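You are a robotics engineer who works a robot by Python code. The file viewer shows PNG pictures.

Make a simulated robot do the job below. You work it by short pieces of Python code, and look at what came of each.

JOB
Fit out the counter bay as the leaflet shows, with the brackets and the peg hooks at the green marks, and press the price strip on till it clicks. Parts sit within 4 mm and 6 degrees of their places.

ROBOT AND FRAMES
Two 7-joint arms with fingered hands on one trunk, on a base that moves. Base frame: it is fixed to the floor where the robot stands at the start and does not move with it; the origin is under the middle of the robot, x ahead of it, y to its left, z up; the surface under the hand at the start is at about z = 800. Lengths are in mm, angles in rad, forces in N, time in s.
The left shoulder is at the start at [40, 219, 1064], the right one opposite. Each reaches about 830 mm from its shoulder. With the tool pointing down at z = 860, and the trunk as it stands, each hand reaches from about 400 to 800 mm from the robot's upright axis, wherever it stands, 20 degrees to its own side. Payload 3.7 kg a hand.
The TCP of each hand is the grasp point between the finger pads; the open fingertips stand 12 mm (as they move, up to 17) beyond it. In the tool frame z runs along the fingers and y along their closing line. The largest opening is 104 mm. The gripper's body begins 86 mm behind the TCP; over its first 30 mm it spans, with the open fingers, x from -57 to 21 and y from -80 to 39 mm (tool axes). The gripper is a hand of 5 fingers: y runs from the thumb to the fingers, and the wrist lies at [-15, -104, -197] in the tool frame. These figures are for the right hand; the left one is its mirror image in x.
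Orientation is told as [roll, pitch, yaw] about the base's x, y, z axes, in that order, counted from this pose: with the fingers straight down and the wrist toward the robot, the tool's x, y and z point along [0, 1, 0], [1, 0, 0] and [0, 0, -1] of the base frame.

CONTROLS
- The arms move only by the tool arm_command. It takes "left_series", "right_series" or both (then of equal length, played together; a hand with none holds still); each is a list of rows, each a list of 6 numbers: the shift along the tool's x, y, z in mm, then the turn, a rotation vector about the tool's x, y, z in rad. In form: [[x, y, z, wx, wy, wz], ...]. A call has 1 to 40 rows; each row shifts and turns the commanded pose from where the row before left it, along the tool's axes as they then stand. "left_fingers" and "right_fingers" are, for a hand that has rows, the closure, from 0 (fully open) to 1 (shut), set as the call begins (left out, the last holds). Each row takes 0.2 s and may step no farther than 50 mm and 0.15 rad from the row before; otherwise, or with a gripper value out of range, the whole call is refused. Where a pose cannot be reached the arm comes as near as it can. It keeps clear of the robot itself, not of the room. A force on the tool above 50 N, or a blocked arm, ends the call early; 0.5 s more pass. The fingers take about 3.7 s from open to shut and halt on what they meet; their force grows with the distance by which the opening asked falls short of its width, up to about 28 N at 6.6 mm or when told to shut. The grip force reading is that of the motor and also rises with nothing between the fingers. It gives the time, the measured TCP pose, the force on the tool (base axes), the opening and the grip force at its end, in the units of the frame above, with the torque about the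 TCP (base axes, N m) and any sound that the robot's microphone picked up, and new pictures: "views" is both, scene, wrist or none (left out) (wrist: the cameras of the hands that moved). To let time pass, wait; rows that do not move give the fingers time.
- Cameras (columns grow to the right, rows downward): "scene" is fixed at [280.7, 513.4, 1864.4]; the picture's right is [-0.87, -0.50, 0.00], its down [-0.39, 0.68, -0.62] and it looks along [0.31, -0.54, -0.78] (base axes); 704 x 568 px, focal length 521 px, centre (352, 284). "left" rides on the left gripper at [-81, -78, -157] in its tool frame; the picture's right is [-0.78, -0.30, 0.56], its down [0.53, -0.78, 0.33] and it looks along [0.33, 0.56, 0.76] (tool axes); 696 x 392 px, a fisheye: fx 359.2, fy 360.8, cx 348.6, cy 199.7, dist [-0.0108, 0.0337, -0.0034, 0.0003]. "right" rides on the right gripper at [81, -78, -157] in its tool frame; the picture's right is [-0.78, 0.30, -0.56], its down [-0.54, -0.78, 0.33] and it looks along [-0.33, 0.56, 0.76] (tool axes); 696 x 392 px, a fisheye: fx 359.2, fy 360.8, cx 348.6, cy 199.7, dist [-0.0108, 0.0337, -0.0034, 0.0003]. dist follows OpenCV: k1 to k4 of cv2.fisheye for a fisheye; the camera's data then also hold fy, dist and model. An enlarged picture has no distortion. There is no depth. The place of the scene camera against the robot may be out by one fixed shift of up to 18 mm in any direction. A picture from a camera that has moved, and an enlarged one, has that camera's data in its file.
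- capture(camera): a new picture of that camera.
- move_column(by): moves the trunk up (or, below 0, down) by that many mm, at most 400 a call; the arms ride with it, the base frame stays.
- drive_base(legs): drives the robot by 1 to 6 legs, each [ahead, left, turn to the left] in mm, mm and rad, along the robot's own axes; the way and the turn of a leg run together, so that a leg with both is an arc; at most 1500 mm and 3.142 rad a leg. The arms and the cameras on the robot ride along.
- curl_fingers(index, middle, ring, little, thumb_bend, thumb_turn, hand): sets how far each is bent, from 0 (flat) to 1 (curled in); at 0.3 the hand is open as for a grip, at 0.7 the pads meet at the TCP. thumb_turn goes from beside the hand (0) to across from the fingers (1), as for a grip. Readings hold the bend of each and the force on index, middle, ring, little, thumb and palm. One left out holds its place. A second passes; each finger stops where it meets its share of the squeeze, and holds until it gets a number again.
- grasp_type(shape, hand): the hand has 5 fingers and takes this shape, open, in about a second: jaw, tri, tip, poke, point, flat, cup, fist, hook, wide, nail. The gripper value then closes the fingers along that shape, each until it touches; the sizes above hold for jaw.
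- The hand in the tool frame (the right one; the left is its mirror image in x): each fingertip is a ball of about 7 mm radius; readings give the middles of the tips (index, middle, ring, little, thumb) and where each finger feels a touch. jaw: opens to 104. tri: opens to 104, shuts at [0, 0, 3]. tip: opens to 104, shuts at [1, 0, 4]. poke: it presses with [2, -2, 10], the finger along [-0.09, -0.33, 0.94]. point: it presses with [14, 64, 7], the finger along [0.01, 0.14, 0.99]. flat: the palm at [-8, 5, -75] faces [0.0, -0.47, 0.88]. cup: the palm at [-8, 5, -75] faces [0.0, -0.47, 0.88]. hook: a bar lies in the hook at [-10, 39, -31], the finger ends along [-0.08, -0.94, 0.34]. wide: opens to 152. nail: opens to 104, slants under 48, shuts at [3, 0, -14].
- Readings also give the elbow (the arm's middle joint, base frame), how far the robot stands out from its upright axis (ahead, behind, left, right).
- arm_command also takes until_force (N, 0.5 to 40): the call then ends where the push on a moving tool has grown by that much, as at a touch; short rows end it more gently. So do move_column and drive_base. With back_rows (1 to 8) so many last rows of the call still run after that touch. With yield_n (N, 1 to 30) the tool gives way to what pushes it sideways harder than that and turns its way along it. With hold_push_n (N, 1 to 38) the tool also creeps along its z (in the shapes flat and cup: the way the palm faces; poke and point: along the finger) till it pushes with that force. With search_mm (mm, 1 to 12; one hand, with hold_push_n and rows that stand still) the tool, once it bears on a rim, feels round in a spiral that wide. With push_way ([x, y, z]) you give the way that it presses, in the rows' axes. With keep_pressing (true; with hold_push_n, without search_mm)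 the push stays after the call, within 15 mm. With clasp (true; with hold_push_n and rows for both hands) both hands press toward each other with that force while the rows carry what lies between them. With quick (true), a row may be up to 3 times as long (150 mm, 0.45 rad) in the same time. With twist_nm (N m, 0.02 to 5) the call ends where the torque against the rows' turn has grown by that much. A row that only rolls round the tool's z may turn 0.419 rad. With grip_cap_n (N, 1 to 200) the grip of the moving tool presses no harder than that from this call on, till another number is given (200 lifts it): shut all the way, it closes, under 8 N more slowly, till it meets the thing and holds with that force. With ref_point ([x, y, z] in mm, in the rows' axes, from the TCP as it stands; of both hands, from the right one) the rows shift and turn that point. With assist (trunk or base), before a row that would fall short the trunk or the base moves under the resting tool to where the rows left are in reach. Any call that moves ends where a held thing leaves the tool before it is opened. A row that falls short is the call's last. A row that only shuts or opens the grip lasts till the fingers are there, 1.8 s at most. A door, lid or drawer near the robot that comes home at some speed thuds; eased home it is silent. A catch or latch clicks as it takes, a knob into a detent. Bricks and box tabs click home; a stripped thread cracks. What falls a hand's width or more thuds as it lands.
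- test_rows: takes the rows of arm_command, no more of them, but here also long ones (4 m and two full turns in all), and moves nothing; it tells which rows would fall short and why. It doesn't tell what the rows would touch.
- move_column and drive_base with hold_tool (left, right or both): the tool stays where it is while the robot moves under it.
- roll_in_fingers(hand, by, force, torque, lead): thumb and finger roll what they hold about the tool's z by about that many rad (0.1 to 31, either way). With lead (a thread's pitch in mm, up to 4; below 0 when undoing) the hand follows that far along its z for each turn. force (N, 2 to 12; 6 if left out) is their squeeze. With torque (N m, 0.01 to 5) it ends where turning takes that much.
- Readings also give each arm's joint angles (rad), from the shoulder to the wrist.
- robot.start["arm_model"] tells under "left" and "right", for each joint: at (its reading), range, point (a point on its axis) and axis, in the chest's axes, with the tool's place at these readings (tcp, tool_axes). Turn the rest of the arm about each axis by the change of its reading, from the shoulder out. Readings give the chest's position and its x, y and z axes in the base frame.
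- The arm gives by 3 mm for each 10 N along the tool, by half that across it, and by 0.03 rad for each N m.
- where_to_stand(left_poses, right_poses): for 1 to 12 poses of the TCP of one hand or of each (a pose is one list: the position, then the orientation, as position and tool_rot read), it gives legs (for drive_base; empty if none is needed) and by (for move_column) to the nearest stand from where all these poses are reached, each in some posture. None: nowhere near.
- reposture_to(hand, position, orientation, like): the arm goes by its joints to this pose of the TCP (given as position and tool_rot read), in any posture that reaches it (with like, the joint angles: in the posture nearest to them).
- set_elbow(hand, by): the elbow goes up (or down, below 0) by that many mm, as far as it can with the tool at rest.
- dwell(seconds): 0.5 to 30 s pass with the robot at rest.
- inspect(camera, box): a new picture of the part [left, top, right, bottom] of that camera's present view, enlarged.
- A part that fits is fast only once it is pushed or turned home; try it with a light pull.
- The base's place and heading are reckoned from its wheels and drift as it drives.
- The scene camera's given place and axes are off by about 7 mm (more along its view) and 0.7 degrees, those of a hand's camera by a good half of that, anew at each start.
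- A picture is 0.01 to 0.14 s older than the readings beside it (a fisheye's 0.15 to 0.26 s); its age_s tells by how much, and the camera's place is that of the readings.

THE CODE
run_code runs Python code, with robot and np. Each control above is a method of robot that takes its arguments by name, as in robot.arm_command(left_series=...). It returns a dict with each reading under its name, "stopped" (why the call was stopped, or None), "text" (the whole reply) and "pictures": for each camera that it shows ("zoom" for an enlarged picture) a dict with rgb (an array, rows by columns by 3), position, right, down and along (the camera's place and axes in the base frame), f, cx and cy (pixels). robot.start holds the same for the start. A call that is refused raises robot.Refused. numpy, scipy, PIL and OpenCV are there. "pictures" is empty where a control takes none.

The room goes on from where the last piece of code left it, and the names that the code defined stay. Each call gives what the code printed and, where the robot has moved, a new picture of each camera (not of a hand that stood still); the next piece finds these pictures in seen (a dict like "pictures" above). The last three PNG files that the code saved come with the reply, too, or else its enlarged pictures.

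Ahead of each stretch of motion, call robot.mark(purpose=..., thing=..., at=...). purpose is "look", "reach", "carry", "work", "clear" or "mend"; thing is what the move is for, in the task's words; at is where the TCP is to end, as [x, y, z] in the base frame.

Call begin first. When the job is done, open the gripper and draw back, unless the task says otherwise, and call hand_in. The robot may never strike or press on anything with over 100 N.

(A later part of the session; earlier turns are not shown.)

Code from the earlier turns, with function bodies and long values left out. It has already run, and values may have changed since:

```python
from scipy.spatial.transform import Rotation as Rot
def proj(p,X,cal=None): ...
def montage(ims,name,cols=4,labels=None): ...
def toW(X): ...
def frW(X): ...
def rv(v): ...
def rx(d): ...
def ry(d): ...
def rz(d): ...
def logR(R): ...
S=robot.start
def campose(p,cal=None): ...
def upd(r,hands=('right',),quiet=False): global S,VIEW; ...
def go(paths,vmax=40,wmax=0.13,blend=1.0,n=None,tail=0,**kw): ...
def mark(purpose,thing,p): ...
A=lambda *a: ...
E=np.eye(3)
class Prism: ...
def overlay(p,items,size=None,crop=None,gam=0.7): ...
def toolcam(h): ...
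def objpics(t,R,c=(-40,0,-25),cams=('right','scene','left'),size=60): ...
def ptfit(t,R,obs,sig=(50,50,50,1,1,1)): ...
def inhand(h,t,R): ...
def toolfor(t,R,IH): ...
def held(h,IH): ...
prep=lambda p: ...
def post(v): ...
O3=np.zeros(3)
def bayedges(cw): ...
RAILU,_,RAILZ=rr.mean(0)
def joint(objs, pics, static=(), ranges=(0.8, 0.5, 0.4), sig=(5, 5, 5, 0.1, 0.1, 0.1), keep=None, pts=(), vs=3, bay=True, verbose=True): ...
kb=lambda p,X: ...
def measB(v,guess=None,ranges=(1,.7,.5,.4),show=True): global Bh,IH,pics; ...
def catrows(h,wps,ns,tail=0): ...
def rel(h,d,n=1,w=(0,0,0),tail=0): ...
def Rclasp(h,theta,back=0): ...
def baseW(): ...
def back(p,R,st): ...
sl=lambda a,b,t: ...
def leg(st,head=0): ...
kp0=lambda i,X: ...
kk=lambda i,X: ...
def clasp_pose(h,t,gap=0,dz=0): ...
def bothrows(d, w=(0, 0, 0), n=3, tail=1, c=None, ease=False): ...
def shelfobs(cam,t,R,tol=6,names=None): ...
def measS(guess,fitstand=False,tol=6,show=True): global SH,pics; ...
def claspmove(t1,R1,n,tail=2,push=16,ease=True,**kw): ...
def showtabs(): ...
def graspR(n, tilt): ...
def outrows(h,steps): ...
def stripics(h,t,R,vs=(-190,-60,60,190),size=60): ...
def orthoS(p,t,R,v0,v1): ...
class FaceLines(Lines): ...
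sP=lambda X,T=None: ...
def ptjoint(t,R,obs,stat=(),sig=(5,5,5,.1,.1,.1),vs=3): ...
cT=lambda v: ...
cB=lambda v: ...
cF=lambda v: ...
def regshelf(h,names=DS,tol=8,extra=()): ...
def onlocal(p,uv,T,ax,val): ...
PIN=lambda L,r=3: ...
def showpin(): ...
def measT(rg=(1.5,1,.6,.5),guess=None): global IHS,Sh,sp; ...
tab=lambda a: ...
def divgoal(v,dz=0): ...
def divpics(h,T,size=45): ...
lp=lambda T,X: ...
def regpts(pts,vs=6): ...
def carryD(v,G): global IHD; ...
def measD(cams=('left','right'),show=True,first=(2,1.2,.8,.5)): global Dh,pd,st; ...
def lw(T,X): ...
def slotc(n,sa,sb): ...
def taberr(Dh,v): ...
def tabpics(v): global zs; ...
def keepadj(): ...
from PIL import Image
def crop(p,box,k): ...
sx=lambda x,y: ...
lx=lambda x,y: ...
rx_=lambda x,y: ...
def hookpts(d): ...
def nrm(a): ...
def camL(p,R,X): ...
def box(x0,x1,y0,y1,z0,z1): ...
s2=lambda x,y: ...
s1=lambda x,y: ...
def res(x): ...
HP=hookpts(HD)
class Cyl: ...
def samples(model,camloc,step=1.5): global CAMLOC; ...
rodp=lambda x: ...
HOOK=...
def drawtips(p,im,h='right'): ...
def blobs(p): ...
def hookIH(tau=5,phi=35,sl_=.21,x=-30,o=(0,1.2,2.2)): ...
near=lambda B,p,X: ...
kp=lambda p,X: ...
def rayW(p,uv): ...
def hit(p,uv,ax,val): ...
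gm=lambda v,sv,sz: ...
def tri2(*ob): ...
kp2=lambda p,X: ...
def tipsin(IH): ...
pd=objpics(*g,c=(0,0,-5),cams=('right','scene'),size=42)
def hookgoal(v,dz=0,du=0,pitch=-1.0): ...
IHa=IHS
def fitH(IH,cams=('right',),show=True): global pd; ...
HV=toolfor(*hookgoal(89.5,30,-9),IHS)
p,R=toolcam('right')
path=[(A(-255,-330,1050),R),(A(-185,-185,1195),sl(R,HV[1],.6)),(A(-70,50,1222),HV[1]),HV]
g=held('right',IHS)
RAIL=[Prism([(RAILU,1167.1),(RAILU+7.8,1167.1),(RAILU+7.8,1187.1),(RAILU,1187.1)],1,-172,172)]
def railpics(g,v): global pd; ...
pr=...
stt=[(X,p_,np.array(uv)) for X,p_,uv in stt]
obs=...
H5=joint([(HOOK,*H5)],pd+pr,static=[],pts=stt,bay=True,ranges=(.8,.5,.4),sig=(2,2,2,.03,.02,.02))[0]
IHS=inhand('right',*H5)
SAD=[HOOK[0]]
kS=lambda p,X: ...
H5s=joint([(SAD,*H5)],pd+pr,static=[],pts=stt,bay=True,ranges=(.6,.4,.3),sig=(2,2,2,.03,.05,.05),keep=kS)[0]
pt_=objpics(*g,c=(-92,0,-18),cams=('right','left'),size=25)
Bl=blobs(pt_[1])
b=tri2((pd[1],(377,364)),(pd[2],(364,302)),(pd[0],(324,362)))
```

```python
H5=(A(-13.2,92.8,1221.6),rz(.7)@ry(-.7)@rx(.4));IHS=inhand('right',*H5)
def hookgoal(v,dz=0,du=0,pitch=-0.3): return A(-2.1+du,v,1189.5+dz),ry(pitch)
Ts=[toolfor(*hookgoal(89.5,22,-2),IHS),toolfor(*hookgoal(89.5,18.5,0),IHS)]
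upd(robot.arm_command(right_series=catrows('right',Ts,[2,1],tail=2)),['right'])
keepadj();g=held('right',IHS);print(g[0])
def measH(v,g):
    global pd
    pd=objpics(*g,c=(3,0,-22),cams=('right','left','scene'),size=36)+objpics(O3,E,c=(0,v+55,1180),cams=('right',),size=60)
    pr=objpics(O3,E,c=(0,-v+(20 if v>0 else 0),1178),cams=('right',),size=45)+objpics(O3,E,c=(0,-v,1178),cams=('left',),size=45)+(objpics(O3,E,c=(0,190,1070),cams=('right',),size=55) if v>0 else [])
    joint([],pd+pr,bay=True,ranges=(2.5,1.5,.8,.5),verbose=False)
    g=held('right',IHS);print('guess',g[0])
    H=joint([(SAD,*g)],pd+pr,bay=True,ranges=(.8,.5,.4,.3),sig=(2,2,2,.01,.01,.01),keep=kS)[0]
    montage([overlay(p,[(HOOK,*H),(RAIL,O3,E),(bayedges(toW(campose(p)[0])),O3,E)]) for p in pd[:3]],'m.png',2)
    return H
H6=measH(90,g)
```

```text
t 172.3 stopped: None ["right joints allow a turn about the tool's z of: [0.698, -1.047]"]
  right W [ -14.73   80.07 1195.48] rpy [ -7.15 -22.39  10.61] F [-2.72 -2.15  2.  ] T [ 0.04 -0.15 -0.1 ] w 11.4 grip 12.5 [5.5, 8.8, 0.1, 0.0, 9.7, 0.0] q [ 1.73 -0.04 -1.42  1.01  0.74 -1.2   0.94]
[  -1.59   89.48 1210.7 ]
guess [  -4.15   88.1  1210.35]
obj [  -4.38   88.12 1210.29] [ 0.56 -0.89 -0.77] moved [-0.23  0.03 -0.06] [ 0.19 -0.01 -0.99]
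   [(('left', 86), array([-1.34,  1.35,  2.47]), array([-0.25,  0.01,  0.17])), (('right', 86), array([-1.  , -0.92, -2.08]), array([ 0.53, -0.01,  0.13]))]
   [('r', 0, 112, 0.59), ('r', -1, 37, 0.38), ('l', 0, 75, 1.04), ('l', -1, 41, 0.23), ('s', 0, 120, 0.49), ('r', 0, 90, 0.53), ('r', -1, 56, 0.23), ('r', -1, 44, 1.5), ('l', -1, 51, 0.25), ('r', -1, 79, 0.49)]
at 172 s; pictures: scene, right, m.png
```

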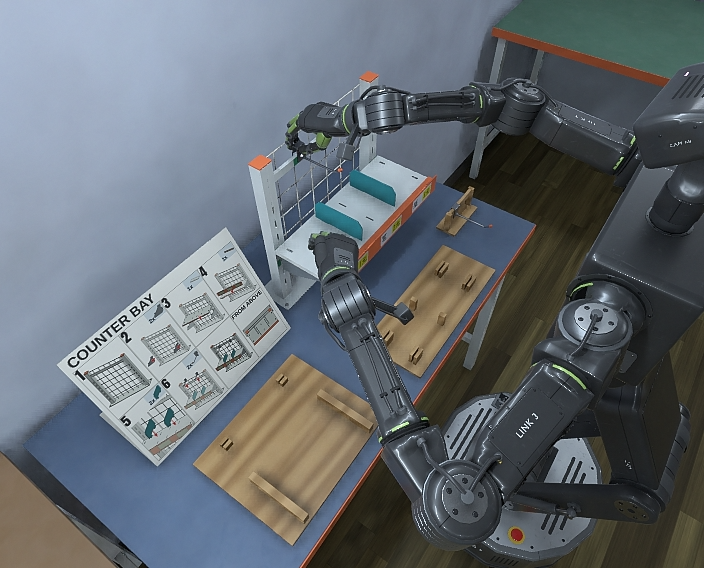

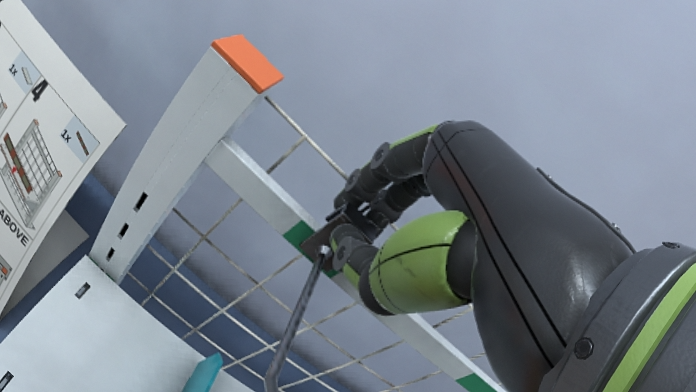

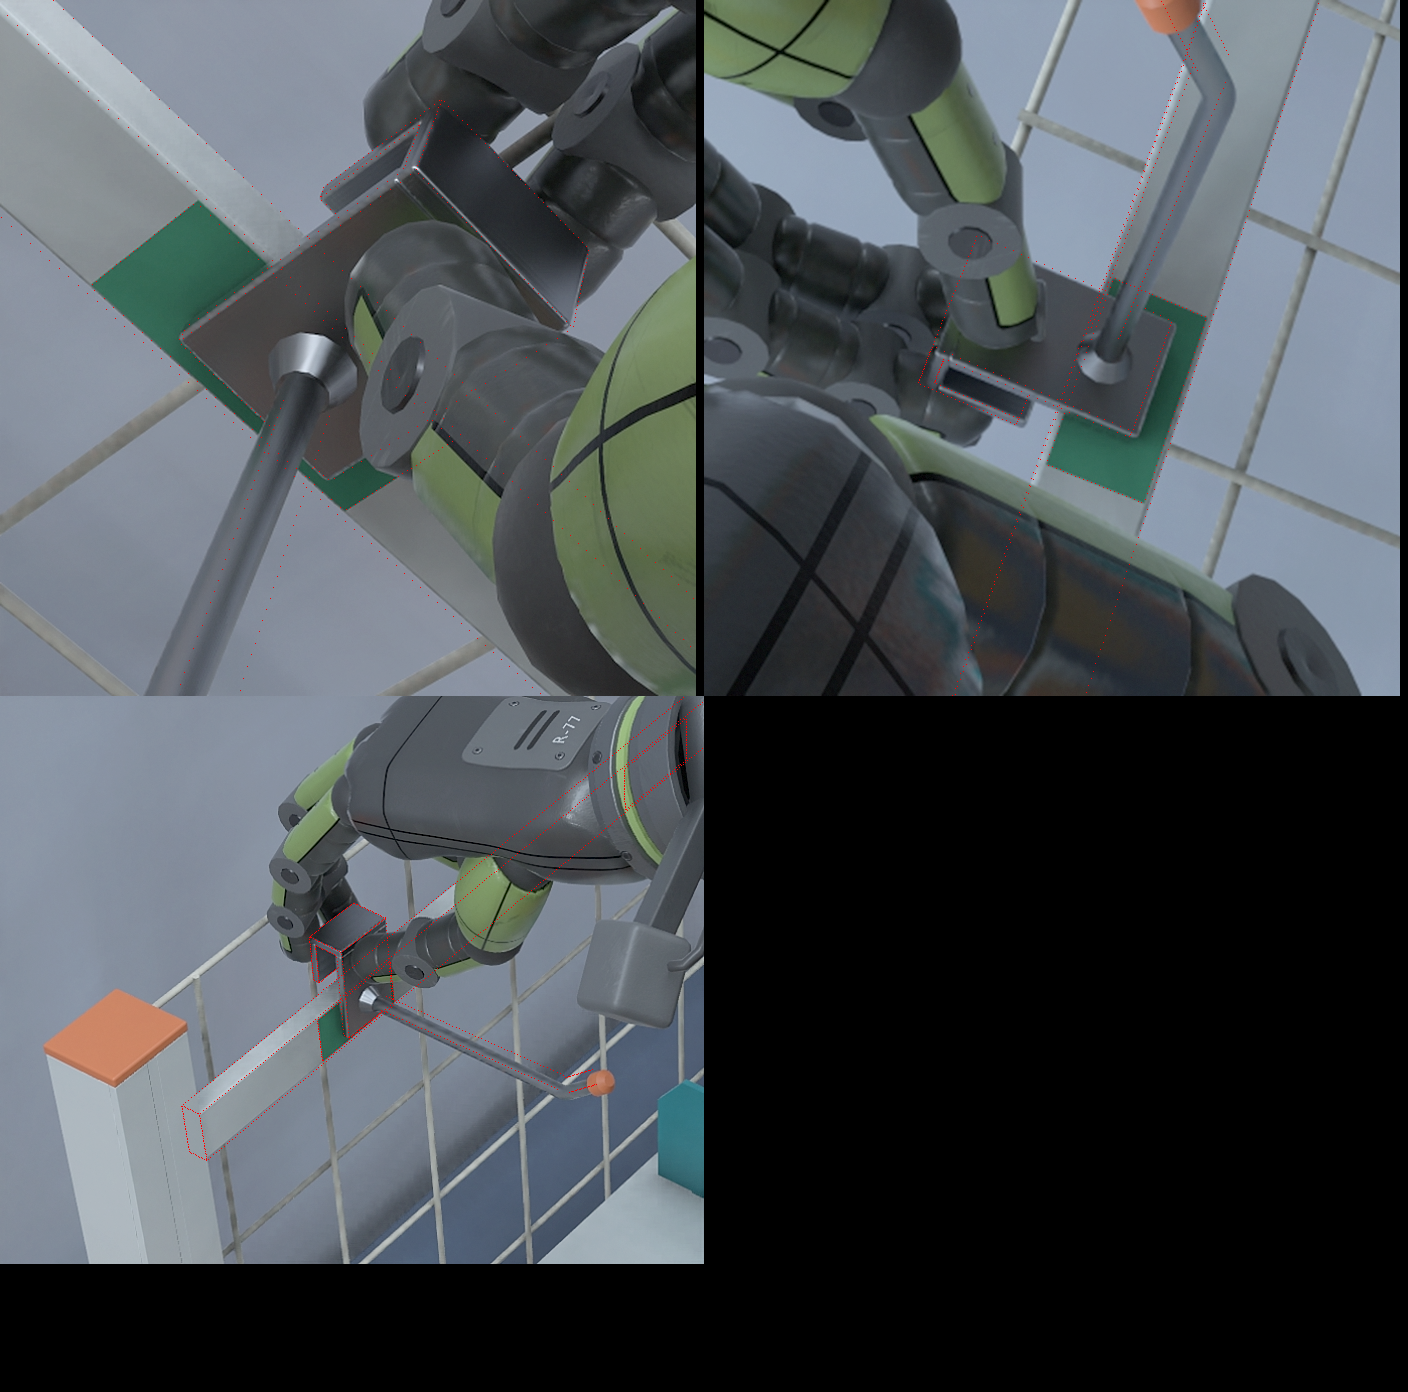

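```python
pt,Rt=toolcam('right');print(pt)
print('tips W',[(pt+Rt@np.array(t)).round(1) for t in S['right_fingertips']]);print('touch W',[None if t is None else (pt+Rt@np.array(t)).round(1) for t in S['right_touch']])
pz=objpics(O3,E,c=(15,85,1215),cams=('right','left','scene'),size=32)
import cv2
ims=[]
for p_ in pz:
    im=np.ascontiguousarray((255*(p_['rgb']/255.)**.6).astype('uint8'))
    for X in [(26.3,84,1211.7),(26.3,84,1190),(29,60,1210),(29,110,1210)]:
        uv=proj(p_,frW(np.array(X,float)));cv2.circle(im,(int(uv[0]),int(uv[1])),2,(255,0,0),-1)
    ims.append(im)
ims[2]=np.array(Image.fromarray(ims[2]).crop((250,170,482,402)).resize((696,696),Image.BICUBIC))
montage(ims,'m.png',2)
```

```text
[ -13.37   83.62 1197.07]
tips W [array([  17.5,   96.6, 1204.8]), array([  16.1,   76.6, 1204.6]), array([ -44.3,   60.2, 1254. ]), array([ -42.7,   49.9, 1260.5]), array([  -8.7,   89.9, 1203.9])]
touch W [array([  11.8,   98. , 1208.3]), array([  18.8,   79.3, 1208.4]), None, None, array([  -3.5,   89.7, 1202.2])]
at 172 s; pictures: m.png
```

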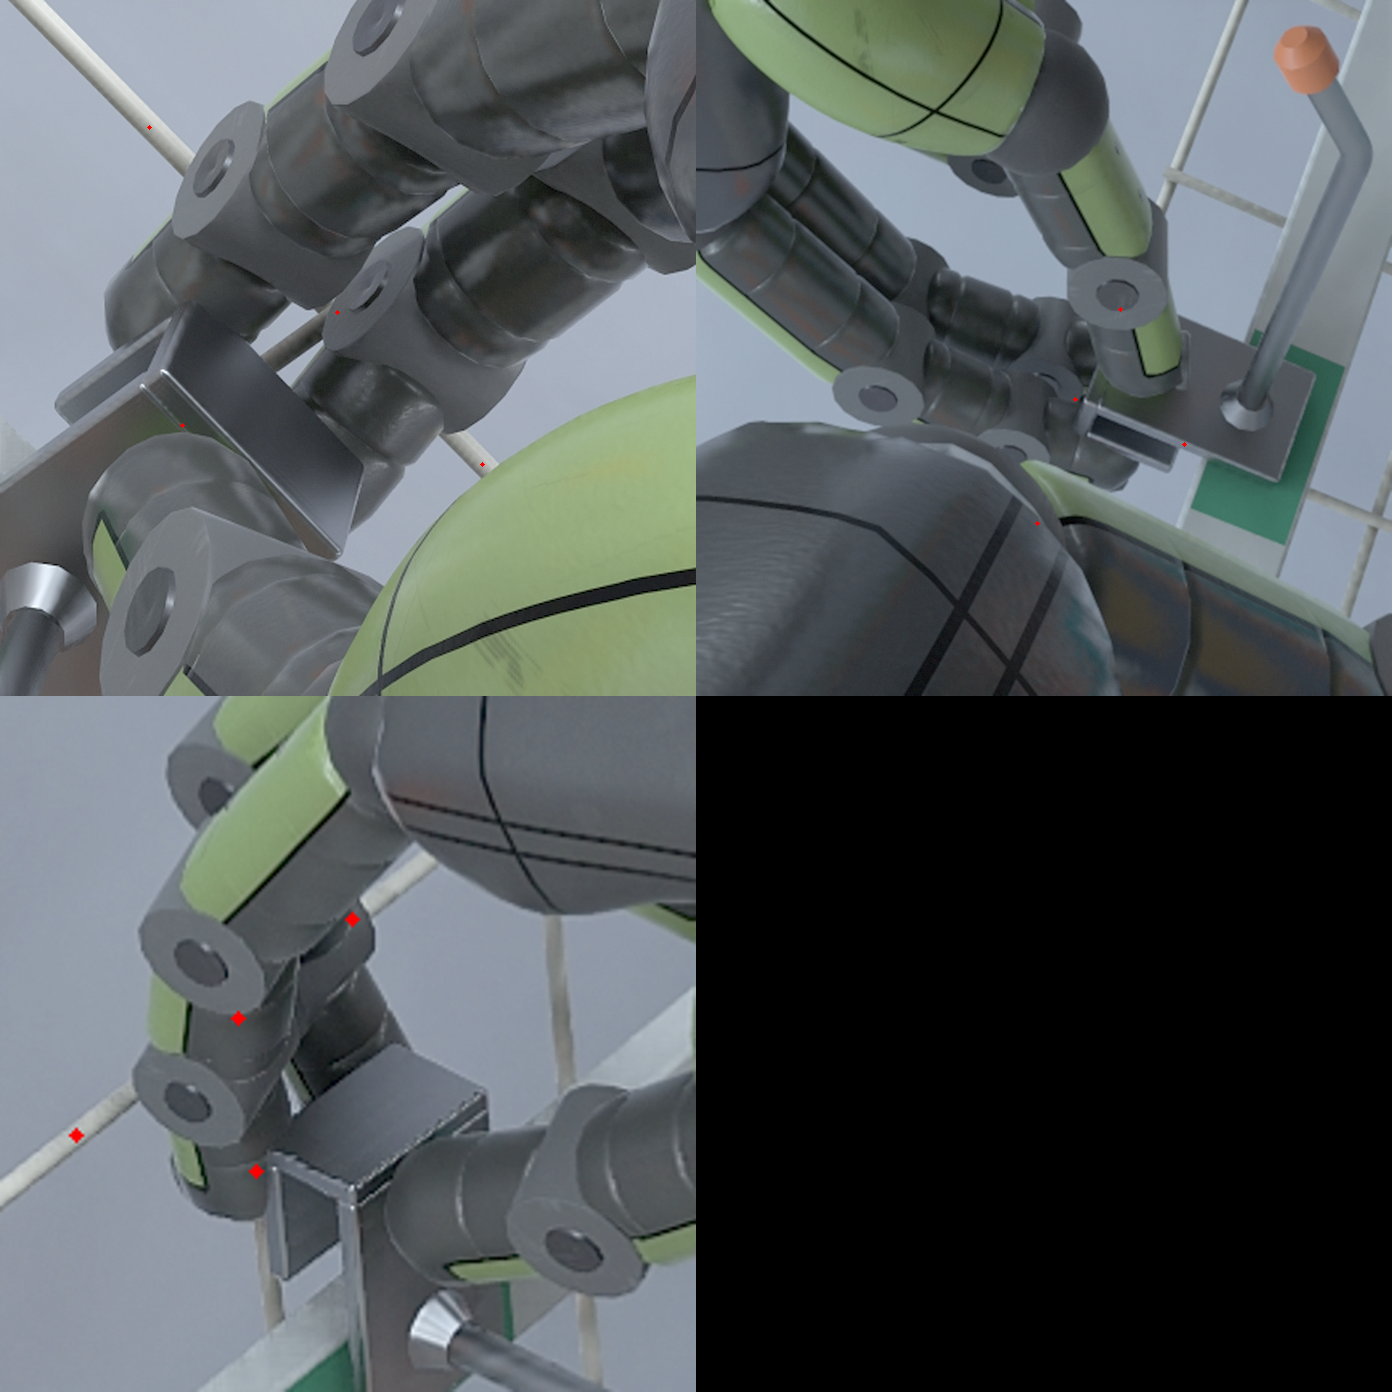

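```python
sc_=lambda x,y:(250+x/3,170+(y-696)/3)
print('index DIP',tri2((pz[0],(212,168)),(pz[2],sc_(188,1102))).round(1))
print('index PIP',tri2((pz[0],(377,22)),(pz[2],sc_(202,963)),(pz[1],(877-696,398))).round(1))
print('middle DIP',tri2((pz[0],(368,292)),(pz[1],(1040-696,384))).round(1))
print('middle PIP',hit(pz[2],sc_(222,795),1,84).round(1))
obs=[(pz[0],HP[n],uv) for n,uv in [('BL',(194,301)),('BR',(364,464)),('FR',(340,558)),('FL',(157,376))]]+[(pz[1],HP[n],(x_-696,y_)) for n,(x_,y_) in [('FL',(1090,398)),('fL',(1280,479)),('fR',(1318,373)),('bL',(1170,471)),('tip',(1307,62))]]+[(pd[2],HP['tip'],(601,386))]+[(pz[2],HP[n],sc_(*uv)) for n,uv in [('BL',(270,1152)),('FL',(357,1192)),('FR',(488,1091)),('BR',(404,1047))]]
H6=ptfit(*H6,obs);print(H6[0],np.degrees(Rot.from_matrix(H6[1]).as_euler('xyz')));tipsin(inhand('right',*H6))
```

```text
index DIP [  13.7  106.9 1219. ]
index PIP [   6.2  109.8 1242.3]
middle DIP [  20.8   86.3 1218.4]
middle PIP [  24.5   84.  1242.4]
pt res [-0.5 -3.   0.5  8.4  0.   2.   0.2  0.4 -1.4  3.5  0.8  0.6 -0.6 -2.8 -0.5  0.8  0.2 -3.2 -7.2  3.4 -5.  -2.4 -3.2  1.1 -0.7  0.7 -3.4 -1.2]
[  -3.27   87.92 1209.  ] [-0.74 -1.54 -3.35]
tips [[20.1, 9.9, -4.6], [19.9, -10.1, -5.0], [-5.6, 1.7, -4.9]] touch [[14.4, 10.9, -0.9], [22.5, -7.3, -1.3], None, None, [-0.5, 1.8, -6.8]] [0.5, 0.52, 1.0, 1.0, 0.79, 1.0]
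at 172 s; pictures: none, as the robot has not moved
```

```python
def cmdrows(T0,Ts,ns,tail=0):
    p,R=T0;rows=[]
    for (p1,R1),n in zip(Ts,ns):
        w=logR(R.T@R1)/n;d=(np.array(p1)-p)/n
        for i in range(n): rows.append([float(x) for x in np.r_[d@R,w]]);R=R@rv(w);p=p+d
    return rows+[[0.]*6]*tail
def hg(v,dz,ul=-2.2,pitch=-2.3,yaw=-1,roll=0):
    R=rz(yaw)@ry(pitch)@rx(roll);return A(ul,v,1189.5+dz-18)+R@A(0,0,18),R
T0=toolfor(*hookgoal(89.5,18.5,0),IHS);T1=toolfor(*hg(82,17.5,-2.4),IHS)
upd(robot.arm_command(right_series=cmdrows(T0,[T1],[3],tail=2)),['right'])
keepadj();g=held('right',IHS);print(g[0])
H6=measH(90,g);tipsin(inhand('right',*H6))
```

```text
t 173.7 stopped: None ["right joints allow a turn about the tool's z of: [0.698, -1.222]"]
  right W [ -15.32   73.51 1192.69] rpy [ -7.44 -24.45   9.92] F [-3.34  1.41  0.1 ] T [-0.   -0.06  0.01] w 11.8 grip 9.0 [4.5, 5.5, 0.1, 0.1, 7.4, 0.0] q [ 1.74  0.   -1.47  1.08  0.72 -1.2   1.02]
[  -6.87   80.69 1208.05]
guess [  -4.86   81.82 1208.07]
obj [  -3.38   81.05 1207.68] [ 0.69 -1.06  0.32] moved [ 1.47 -0.76 -0.38] [0.38 1.58 0.98]
   [(('left', 87), array([-0.97,  0.47,  1.86]), array([-0.32, -0.04,  0.24])), (('right', 87), array([-0.91, -3.27, -0.6 ]), array([ 0.35, -0.22, -0.09]))]
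   [('r', 0, 105, 0.57), ('r', -1, 30, 0.21), ('l', 0, 94, 0.76), ('l', -1, 37, 0.23), ('s', 0, 122, 0.49), ('r', 0, 80, 0.58), ('r', -1, 54, 0.29), ('r', -1, 48, 0.87), ('l', -1, 51, 0.26), ('r', -1, 74, 0.44)]
tips [[21.3, 9.9, -5.0], [20.8, -10.0, -5.5], [-4.5, 2.0, -5.3]] touch [[16.0, 10.1, -0.7], [23.5, -9.5, -1.8], None, None, [1.0, 2.0, -6.6]] [0.49, 0.51, 1.0, 1.0, 0.8, 1.0]
at 174 s; pictures: scene, right, m.png
```

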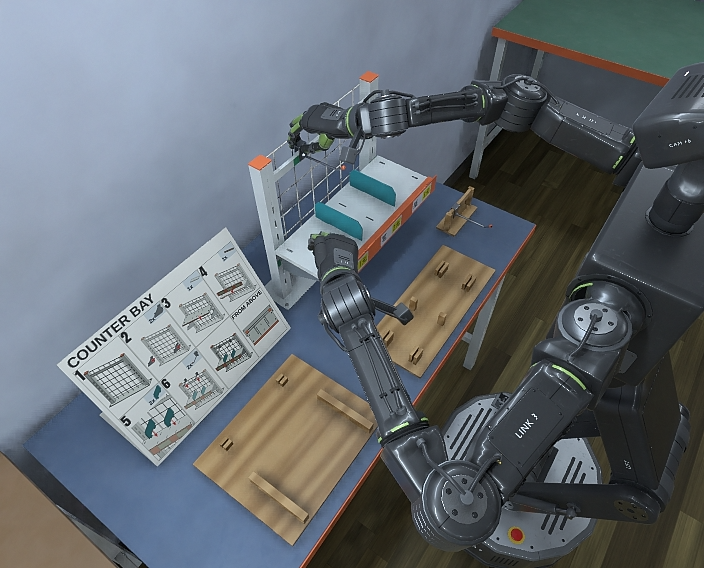

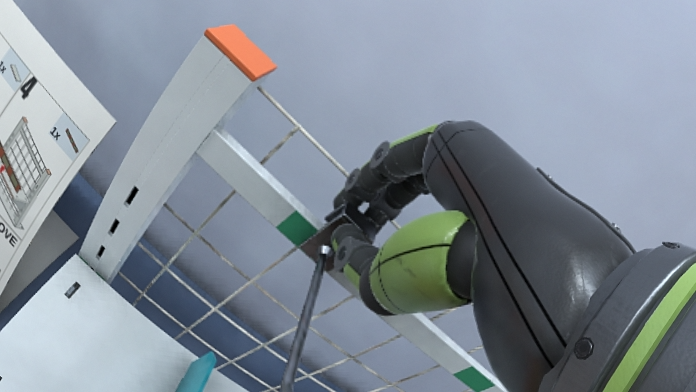

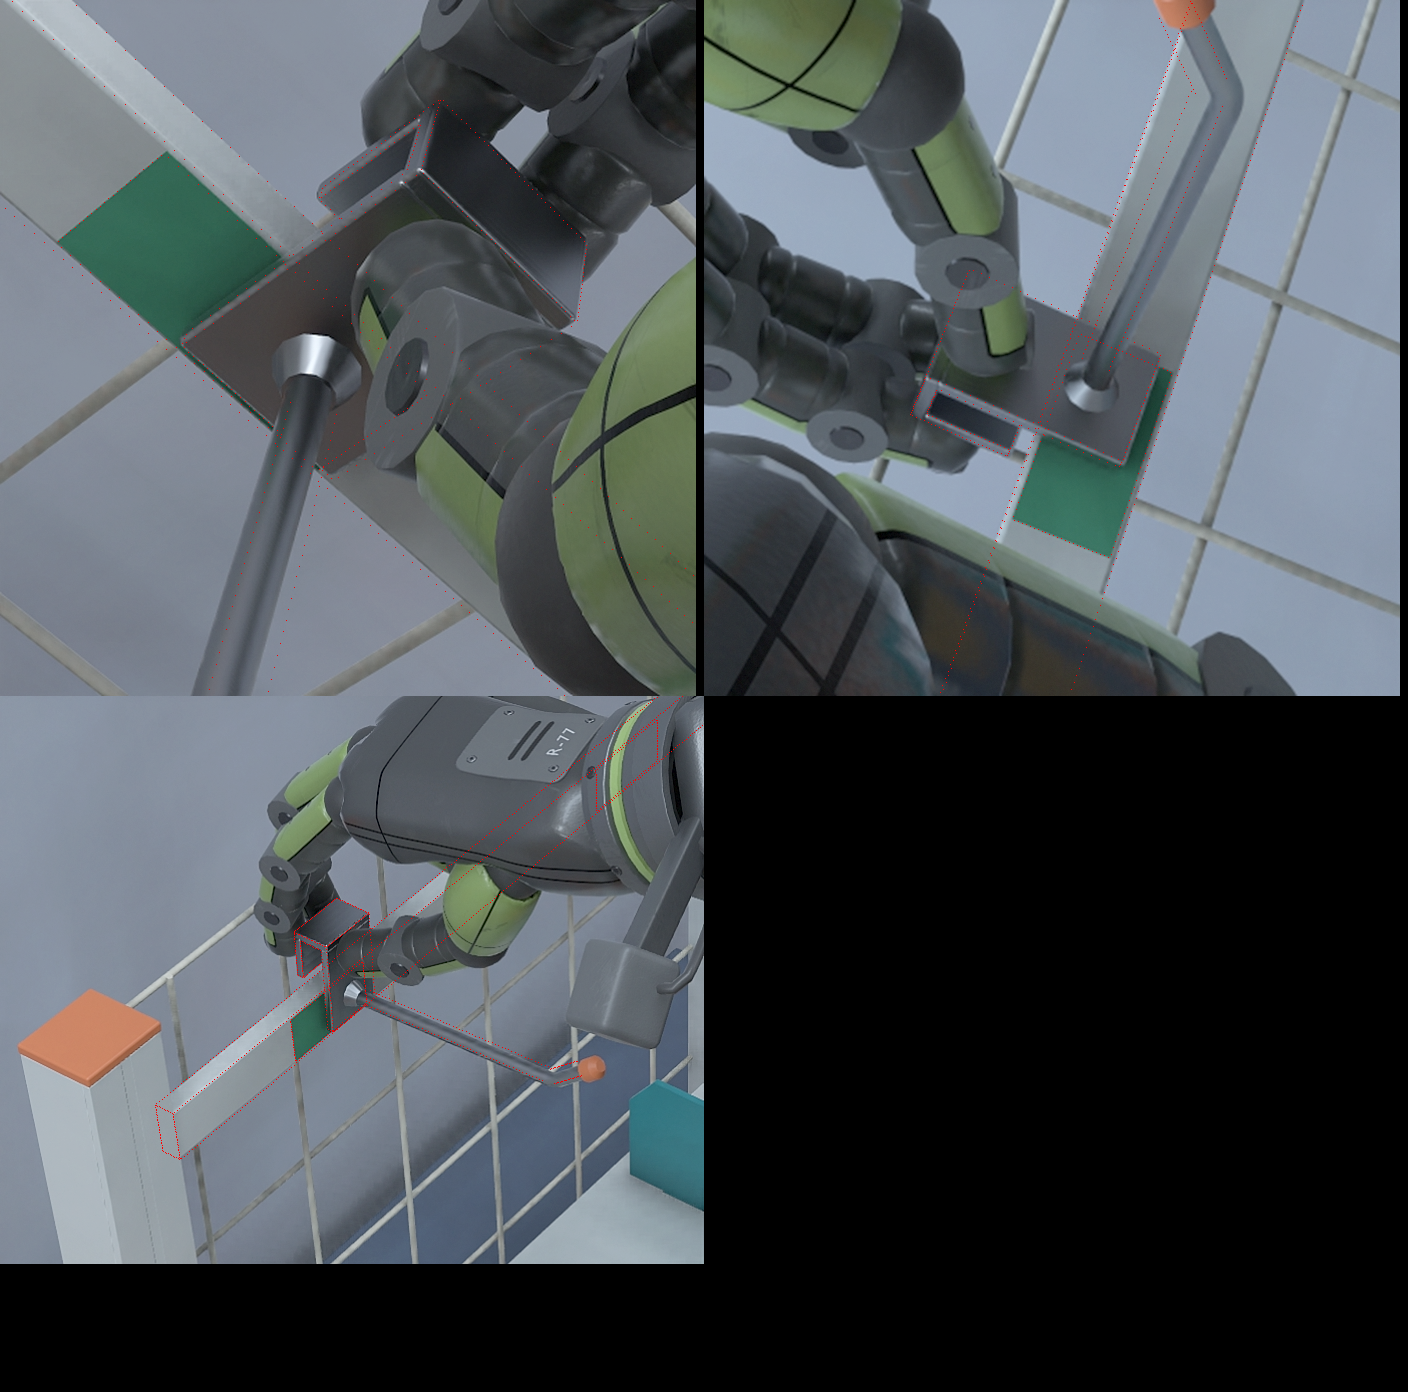

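```python
def tipobs(H):
    o=[]
    for p_ in objpics(*H,c=HP['tip'],cams=('left','scene'),size=25):
        B=blobs(p_)
        if B:
            b=near(B,p_,lp(H,HP['tip']))
            if np.linalg.norm(b-proj(p_,lp(H,HP['tip'])))<70: o.append((p_,HP['tip'],b))
    return o
def lipinfo(H):
    print('H',H[0],np.degrees(Rot.from_matrix(H[1]).as_euler('xyz')))
    print(' lip inner L,R',lw(H,(11.9,11.8,-18)),lw(H,(11.9,-11.8,-18)),'plate inner bottom L,R',lw(H,(2.4,11.8,-36)),lw(H,(2.4,-11.8,-36)))
obs=[(pd[0],HP[n],uv) for n,uv in [('BL',(437,102)),('BR',(586,240)),('FR',(578,320)),('fL',(180,342)),('fR',(327,476))]]+[(pd[1],HP[n],(x_-704,y_)) for n,(x_,y_) in [('FL',(925,377)),('fL',(1124,465)),('fR',(1161,356)),('bL',(1010,456))]]+tipobs(H6)
H7=ptfit(*H6,obs);lipinfo(H7)
```

```text
pt res [ 1.1 -4.8 -0.6  1.4 -4.7  2.4  0.4  0.7  5.9 -0.1  2.6  1.4 -0.7 -0.7 -0.3  1.  -3.5  2.3 -0.5 -2.3 -2.4  3.1]
H [  -3.51   81.41 1207.39] [ 0.34 -2.41  0.45]
 lip inner L,R [   9.04   93.41 1189.98] [   9.23   69.81 1189.84] plate inner bottom L,R [   0.3    93.45 1171.59] [   0.49   69.85 1171.45]
at 174 s; pictures: 1433_zoom.png, 1434_zoom.png
```

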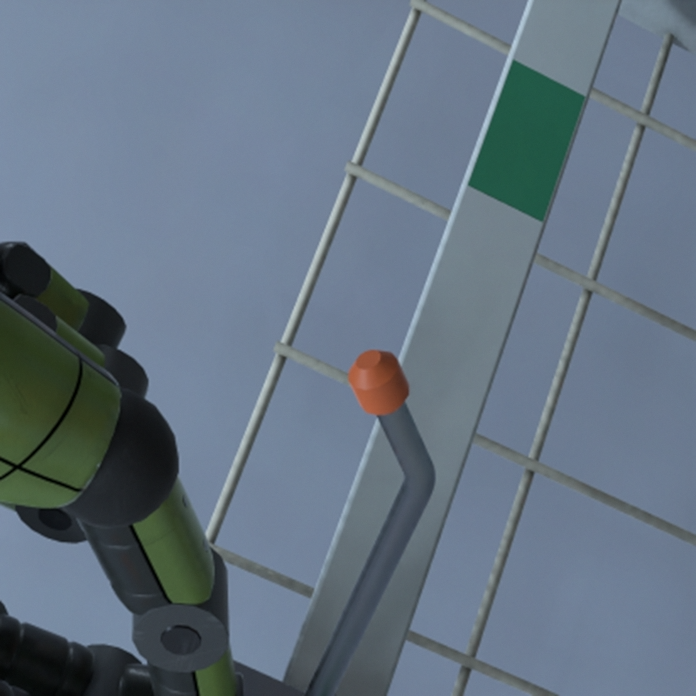

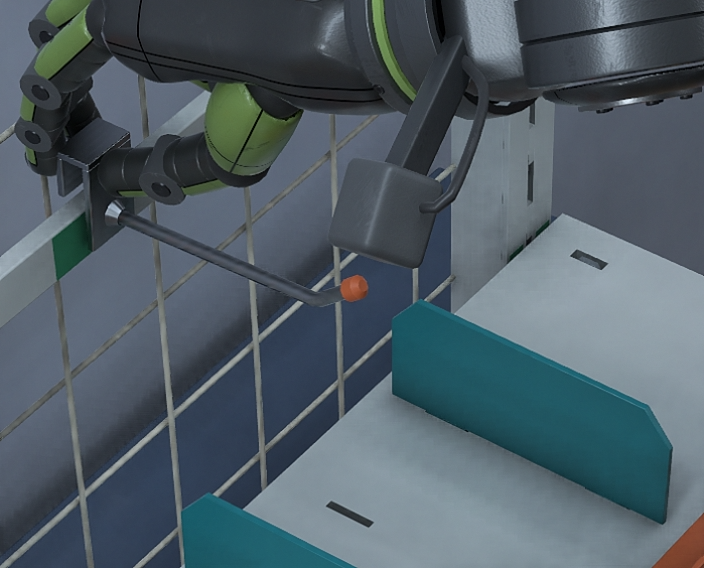

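```python
p,R=toolcam('right');IHS=inhand('right',*H7);c=A(25,72,1210)
Q1=rx(-3)@rz(-2.0);Q2=rx(-17)@rz(-2.0)
Ts=[(c+Q1@(p-c),Q1@R),(c+Q2@(p-c)+A(0,0.8,-1.8),Q2@R)]
lipinfo((Ts[1][0]+Ts[1][1]@IHS[0],Ts[1][1]@IHS[1]))
mark('work','peg hook',Ts[1][0])
upd(robot.arm_command(right_series=catrows('right',Ts,[1,5],tail=1),until_force=4),['right'])
keepadj();g=held('right',IHS)
H6=measH(90,g);lipinfo(H6);tipsin(inhand('right',*H6))
```

```text
H [  -3.16   81.98 1202.66] [-16.68  -2.75  -0.78]
 lip inner L,R [   9.8    87.94 1182.63] [   9.16   65.34 1189.4 ] plate inner bottom L,R [   1.07   82.89 1164.95] [   0.43   60.29 1171.72]
t 175.3 stopped: None ["right joints allow a turn about the tool's z of: [0.524, -1.047]"]
  right W [ -15.94   71.15 1191.29] rpy [-25.31 -21.07  14.85] F [-3.27 -1.59  1.2 ] T [-0.   -0.19  0.  ] w 11.8 grip 9.8 [4.9, 7.5, 0.0, 0.0, 7.7, 0.0] q [ 1.78 -0.15 -1.55  0.91  0.7  -1.29  0.82]
guess [  -3.5    81.47 1204.19]
obj [  -2.59   81.22 1204.46] [-15.26  -1.65  -1.36] moved [ 0.91 -0.25  0.27] [ 0.82  1.19 -0.56]
   [(('left', 88), array([-4.1 , -0.2 ,  2.51]), array([-0.21,  0.1 ,  0.47])), (('right', 88), array([ 2.86, -1.86, -2.28]), array([ 0.43, -0.41,  0.19]))]
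   [('r', 0, 108, 0.81), ('r', -1, 35, 0.71), ('l', 0, 101, 1.05), ('l', -1, 36, 0.27), ('s', 0, 118, 0.5), ('r', 0, 112, 0.47), ('r', -1, 41, 0.8), ('r', -1, 39, 0.27), ('l', -1, 34, 0.54), ('r', -1, 102, 0.71)]
H [  -2.59   81.22 1204.46] [-15.26  -1.65  -1.36]
 lip inner L,R [  10.05   87.57 1184.34] [   9.33   64.81 1190.54] plate inner bottom L,R [   0.95   83.04 1166.7 ] [   0.23   60.29 1172.91]
tips [[20.5, 9.8, -5.0], [20.7, -11.4, -5.3], [-5.3, 3.5, -5.5]] touch [[14.4, 11.5, -0.3], [22.5, -9.0, -1.7], None, None, [-0.7, 1.9, -5.9]] [0.49, 0.51, 1.0, 1.0, 0.8, 1.0]
at 175 s; pictures: scene, right, m.png
```

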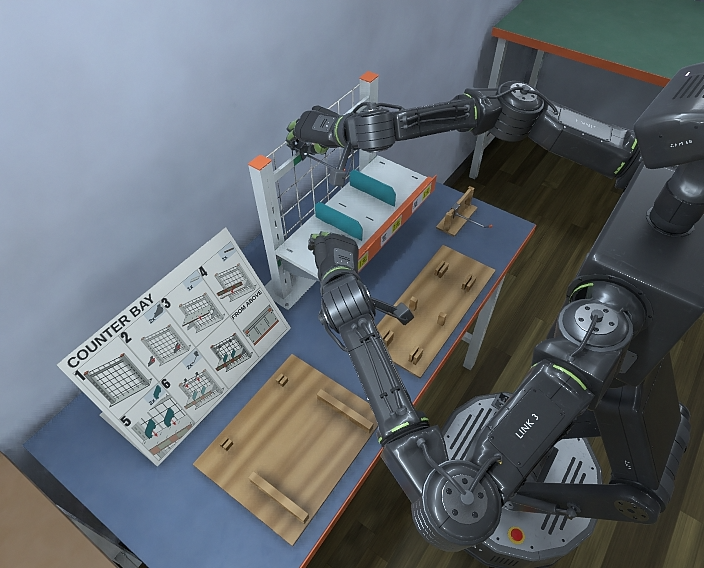

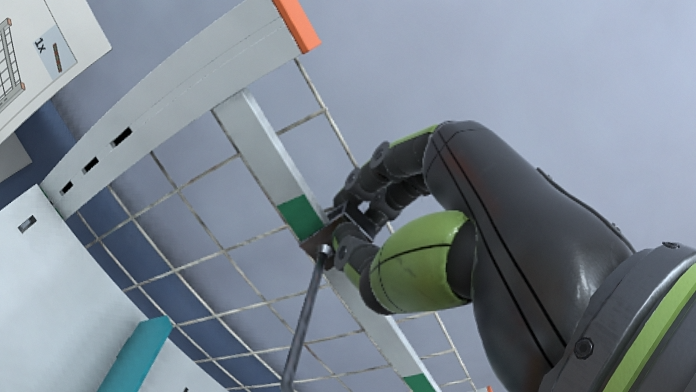

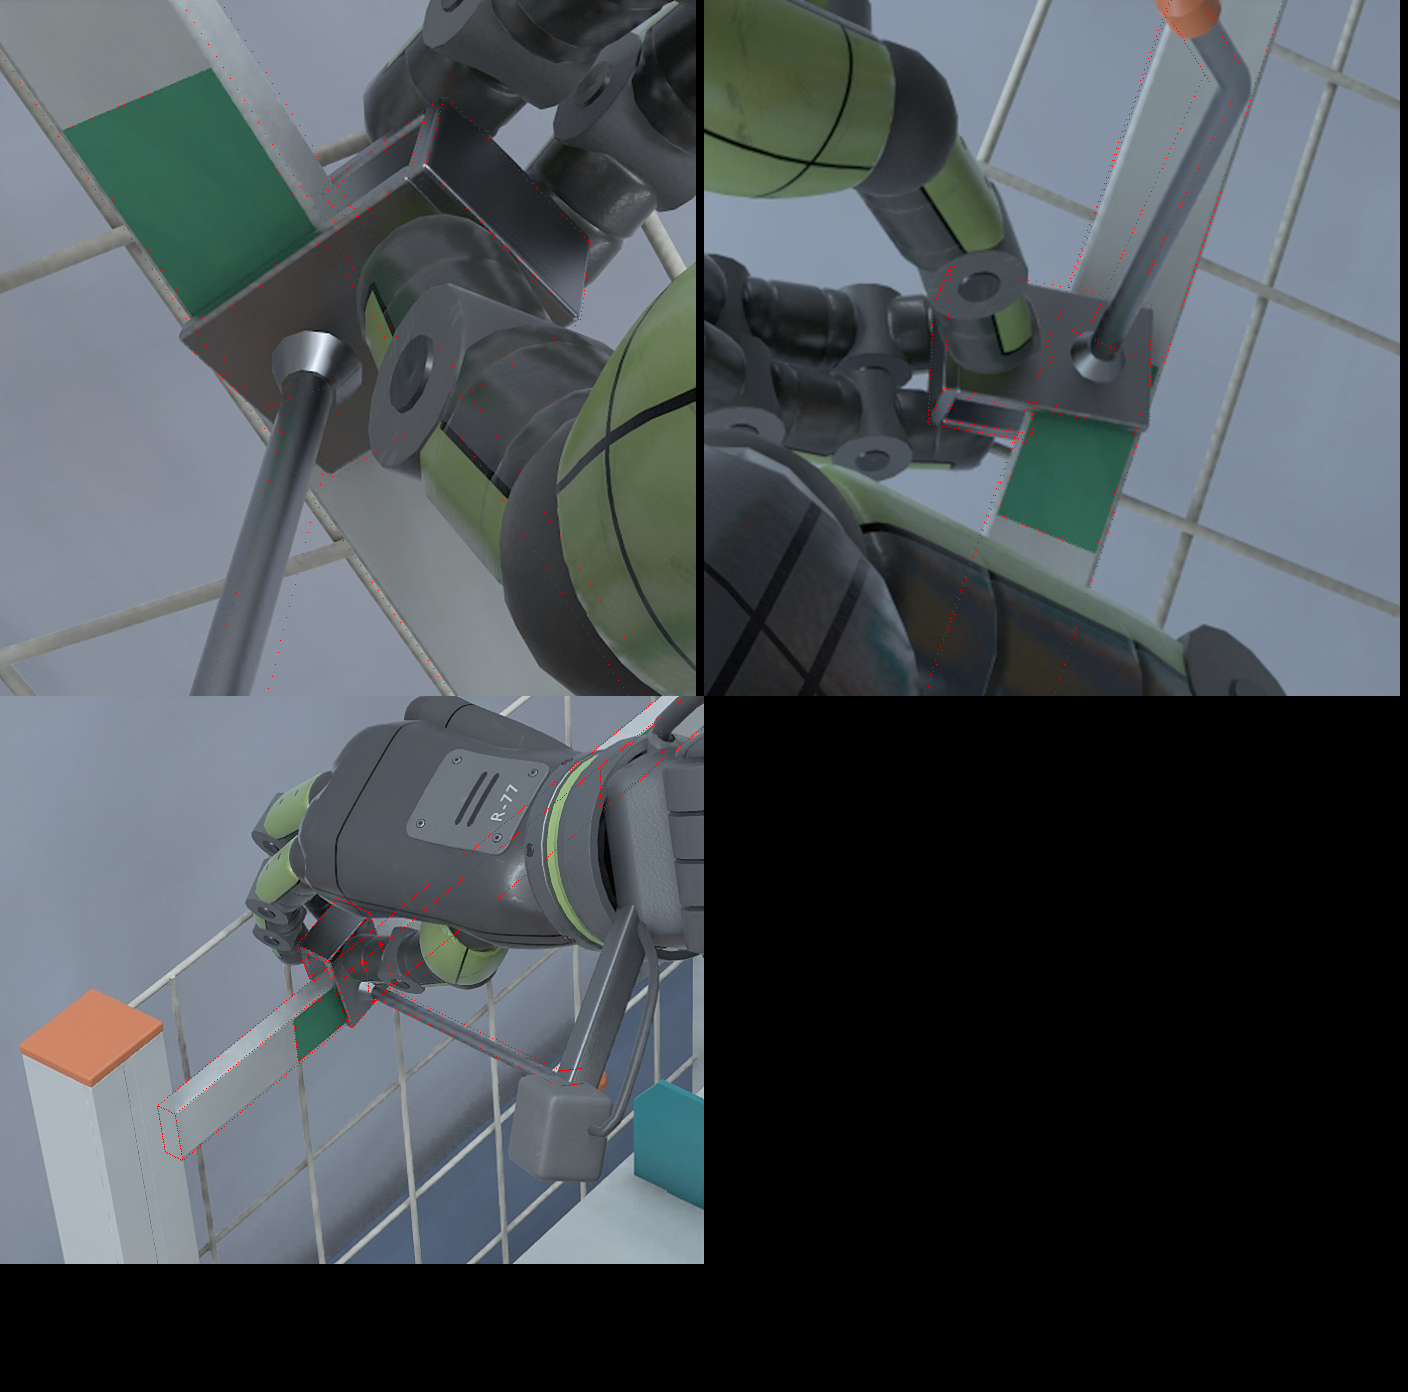

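```python
IHS=inhand('right',*H6)
upd(robot.arm_command(right_series=rel('right',(-1.5,-0.8,-5.5),4,tail=1),until_force=5),['right'])
keepadj();g=held('right',IHS)
H6=measH(90,g);lipinfo(H6);tipsin(inhand('right',*H6))
```

```text
t 176.7 stopped: stopped in row 4 (right hand): the force on the tool changed by as much as was asked; the commanded pose now lies on the row's line, as far along as the tool got ["right joints allow a turn about the tool's z of: [0.524, -1.047]", "stopped in row 4 (right hand): the force on the tool changed by as much as was asked; the commanded pose now lies on the row's line, as far along as the tool got"]
  right W [ -15.3    70.7  1190.59] rpy [-25.42 -21.47  14.9 ] F [-3.8  -0.13  2.3 ] T [ 0.02 -0.15  0.02] w 11.9 grip 11.0 [5.1, 7.6, 0.1, 0.0, 8.4, 0.0] q [ 1.77 -0.14 -1.55  0.92  0.69 -1.3   0.83]
guess [  -2.96   81.07 1203.87]
obj [  -2.72   81.31 1204.15] [-16.29  -2.46  -0.35] moved [0.24 0.24 0.28] [-0.66 -0.52  1.13]
   [(('left', 89), array([-2.66,  0.71,  2.67]), array([-0.1 , -0.05,  0.12])), (('right', 89), array([ 0.97, -3.1 , -1.78]), array([ 0.29, -0.14,  0.06]))]
   [('r', 0, 100, 0.61), ('r', -1, 31, 0.42), ('l', 0, 102, 0.75), ('l', -1, 35, 0.17), ('s', 0, 117, 0.71), ('r', 0, 108, 0.73), ('r', -1, 43, 0.51), ('r', -1, 40, 0.47), ('l', -1, 50, 0.21), ('r', -1, 104, 0.48)]
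H [  -2.72   81.31 1204.15] [-16.29  -2.46  -0.35]
 lip inner L,R [  10.09   87.51 1184.09] [   9.67   64.86 1190.7 ] plate inner bottom L,R [   1.31   82.52 1166.42] [   0.89   59.87 1173.04]
tips [[20.3, 9.4, -5.5], [20.5, -11.3, -6.4], [-3.8, 1.8, -4.3]] touch [[15.7, 11.9, 0.1], [21.0, -10.1, -3.1], None, None, [1.1, 0.3, -5.9]] [0.48, 0.5, 1.0, 1.0, 0.81, 1.0]
at 177 s; pictures: scene, m.png
```

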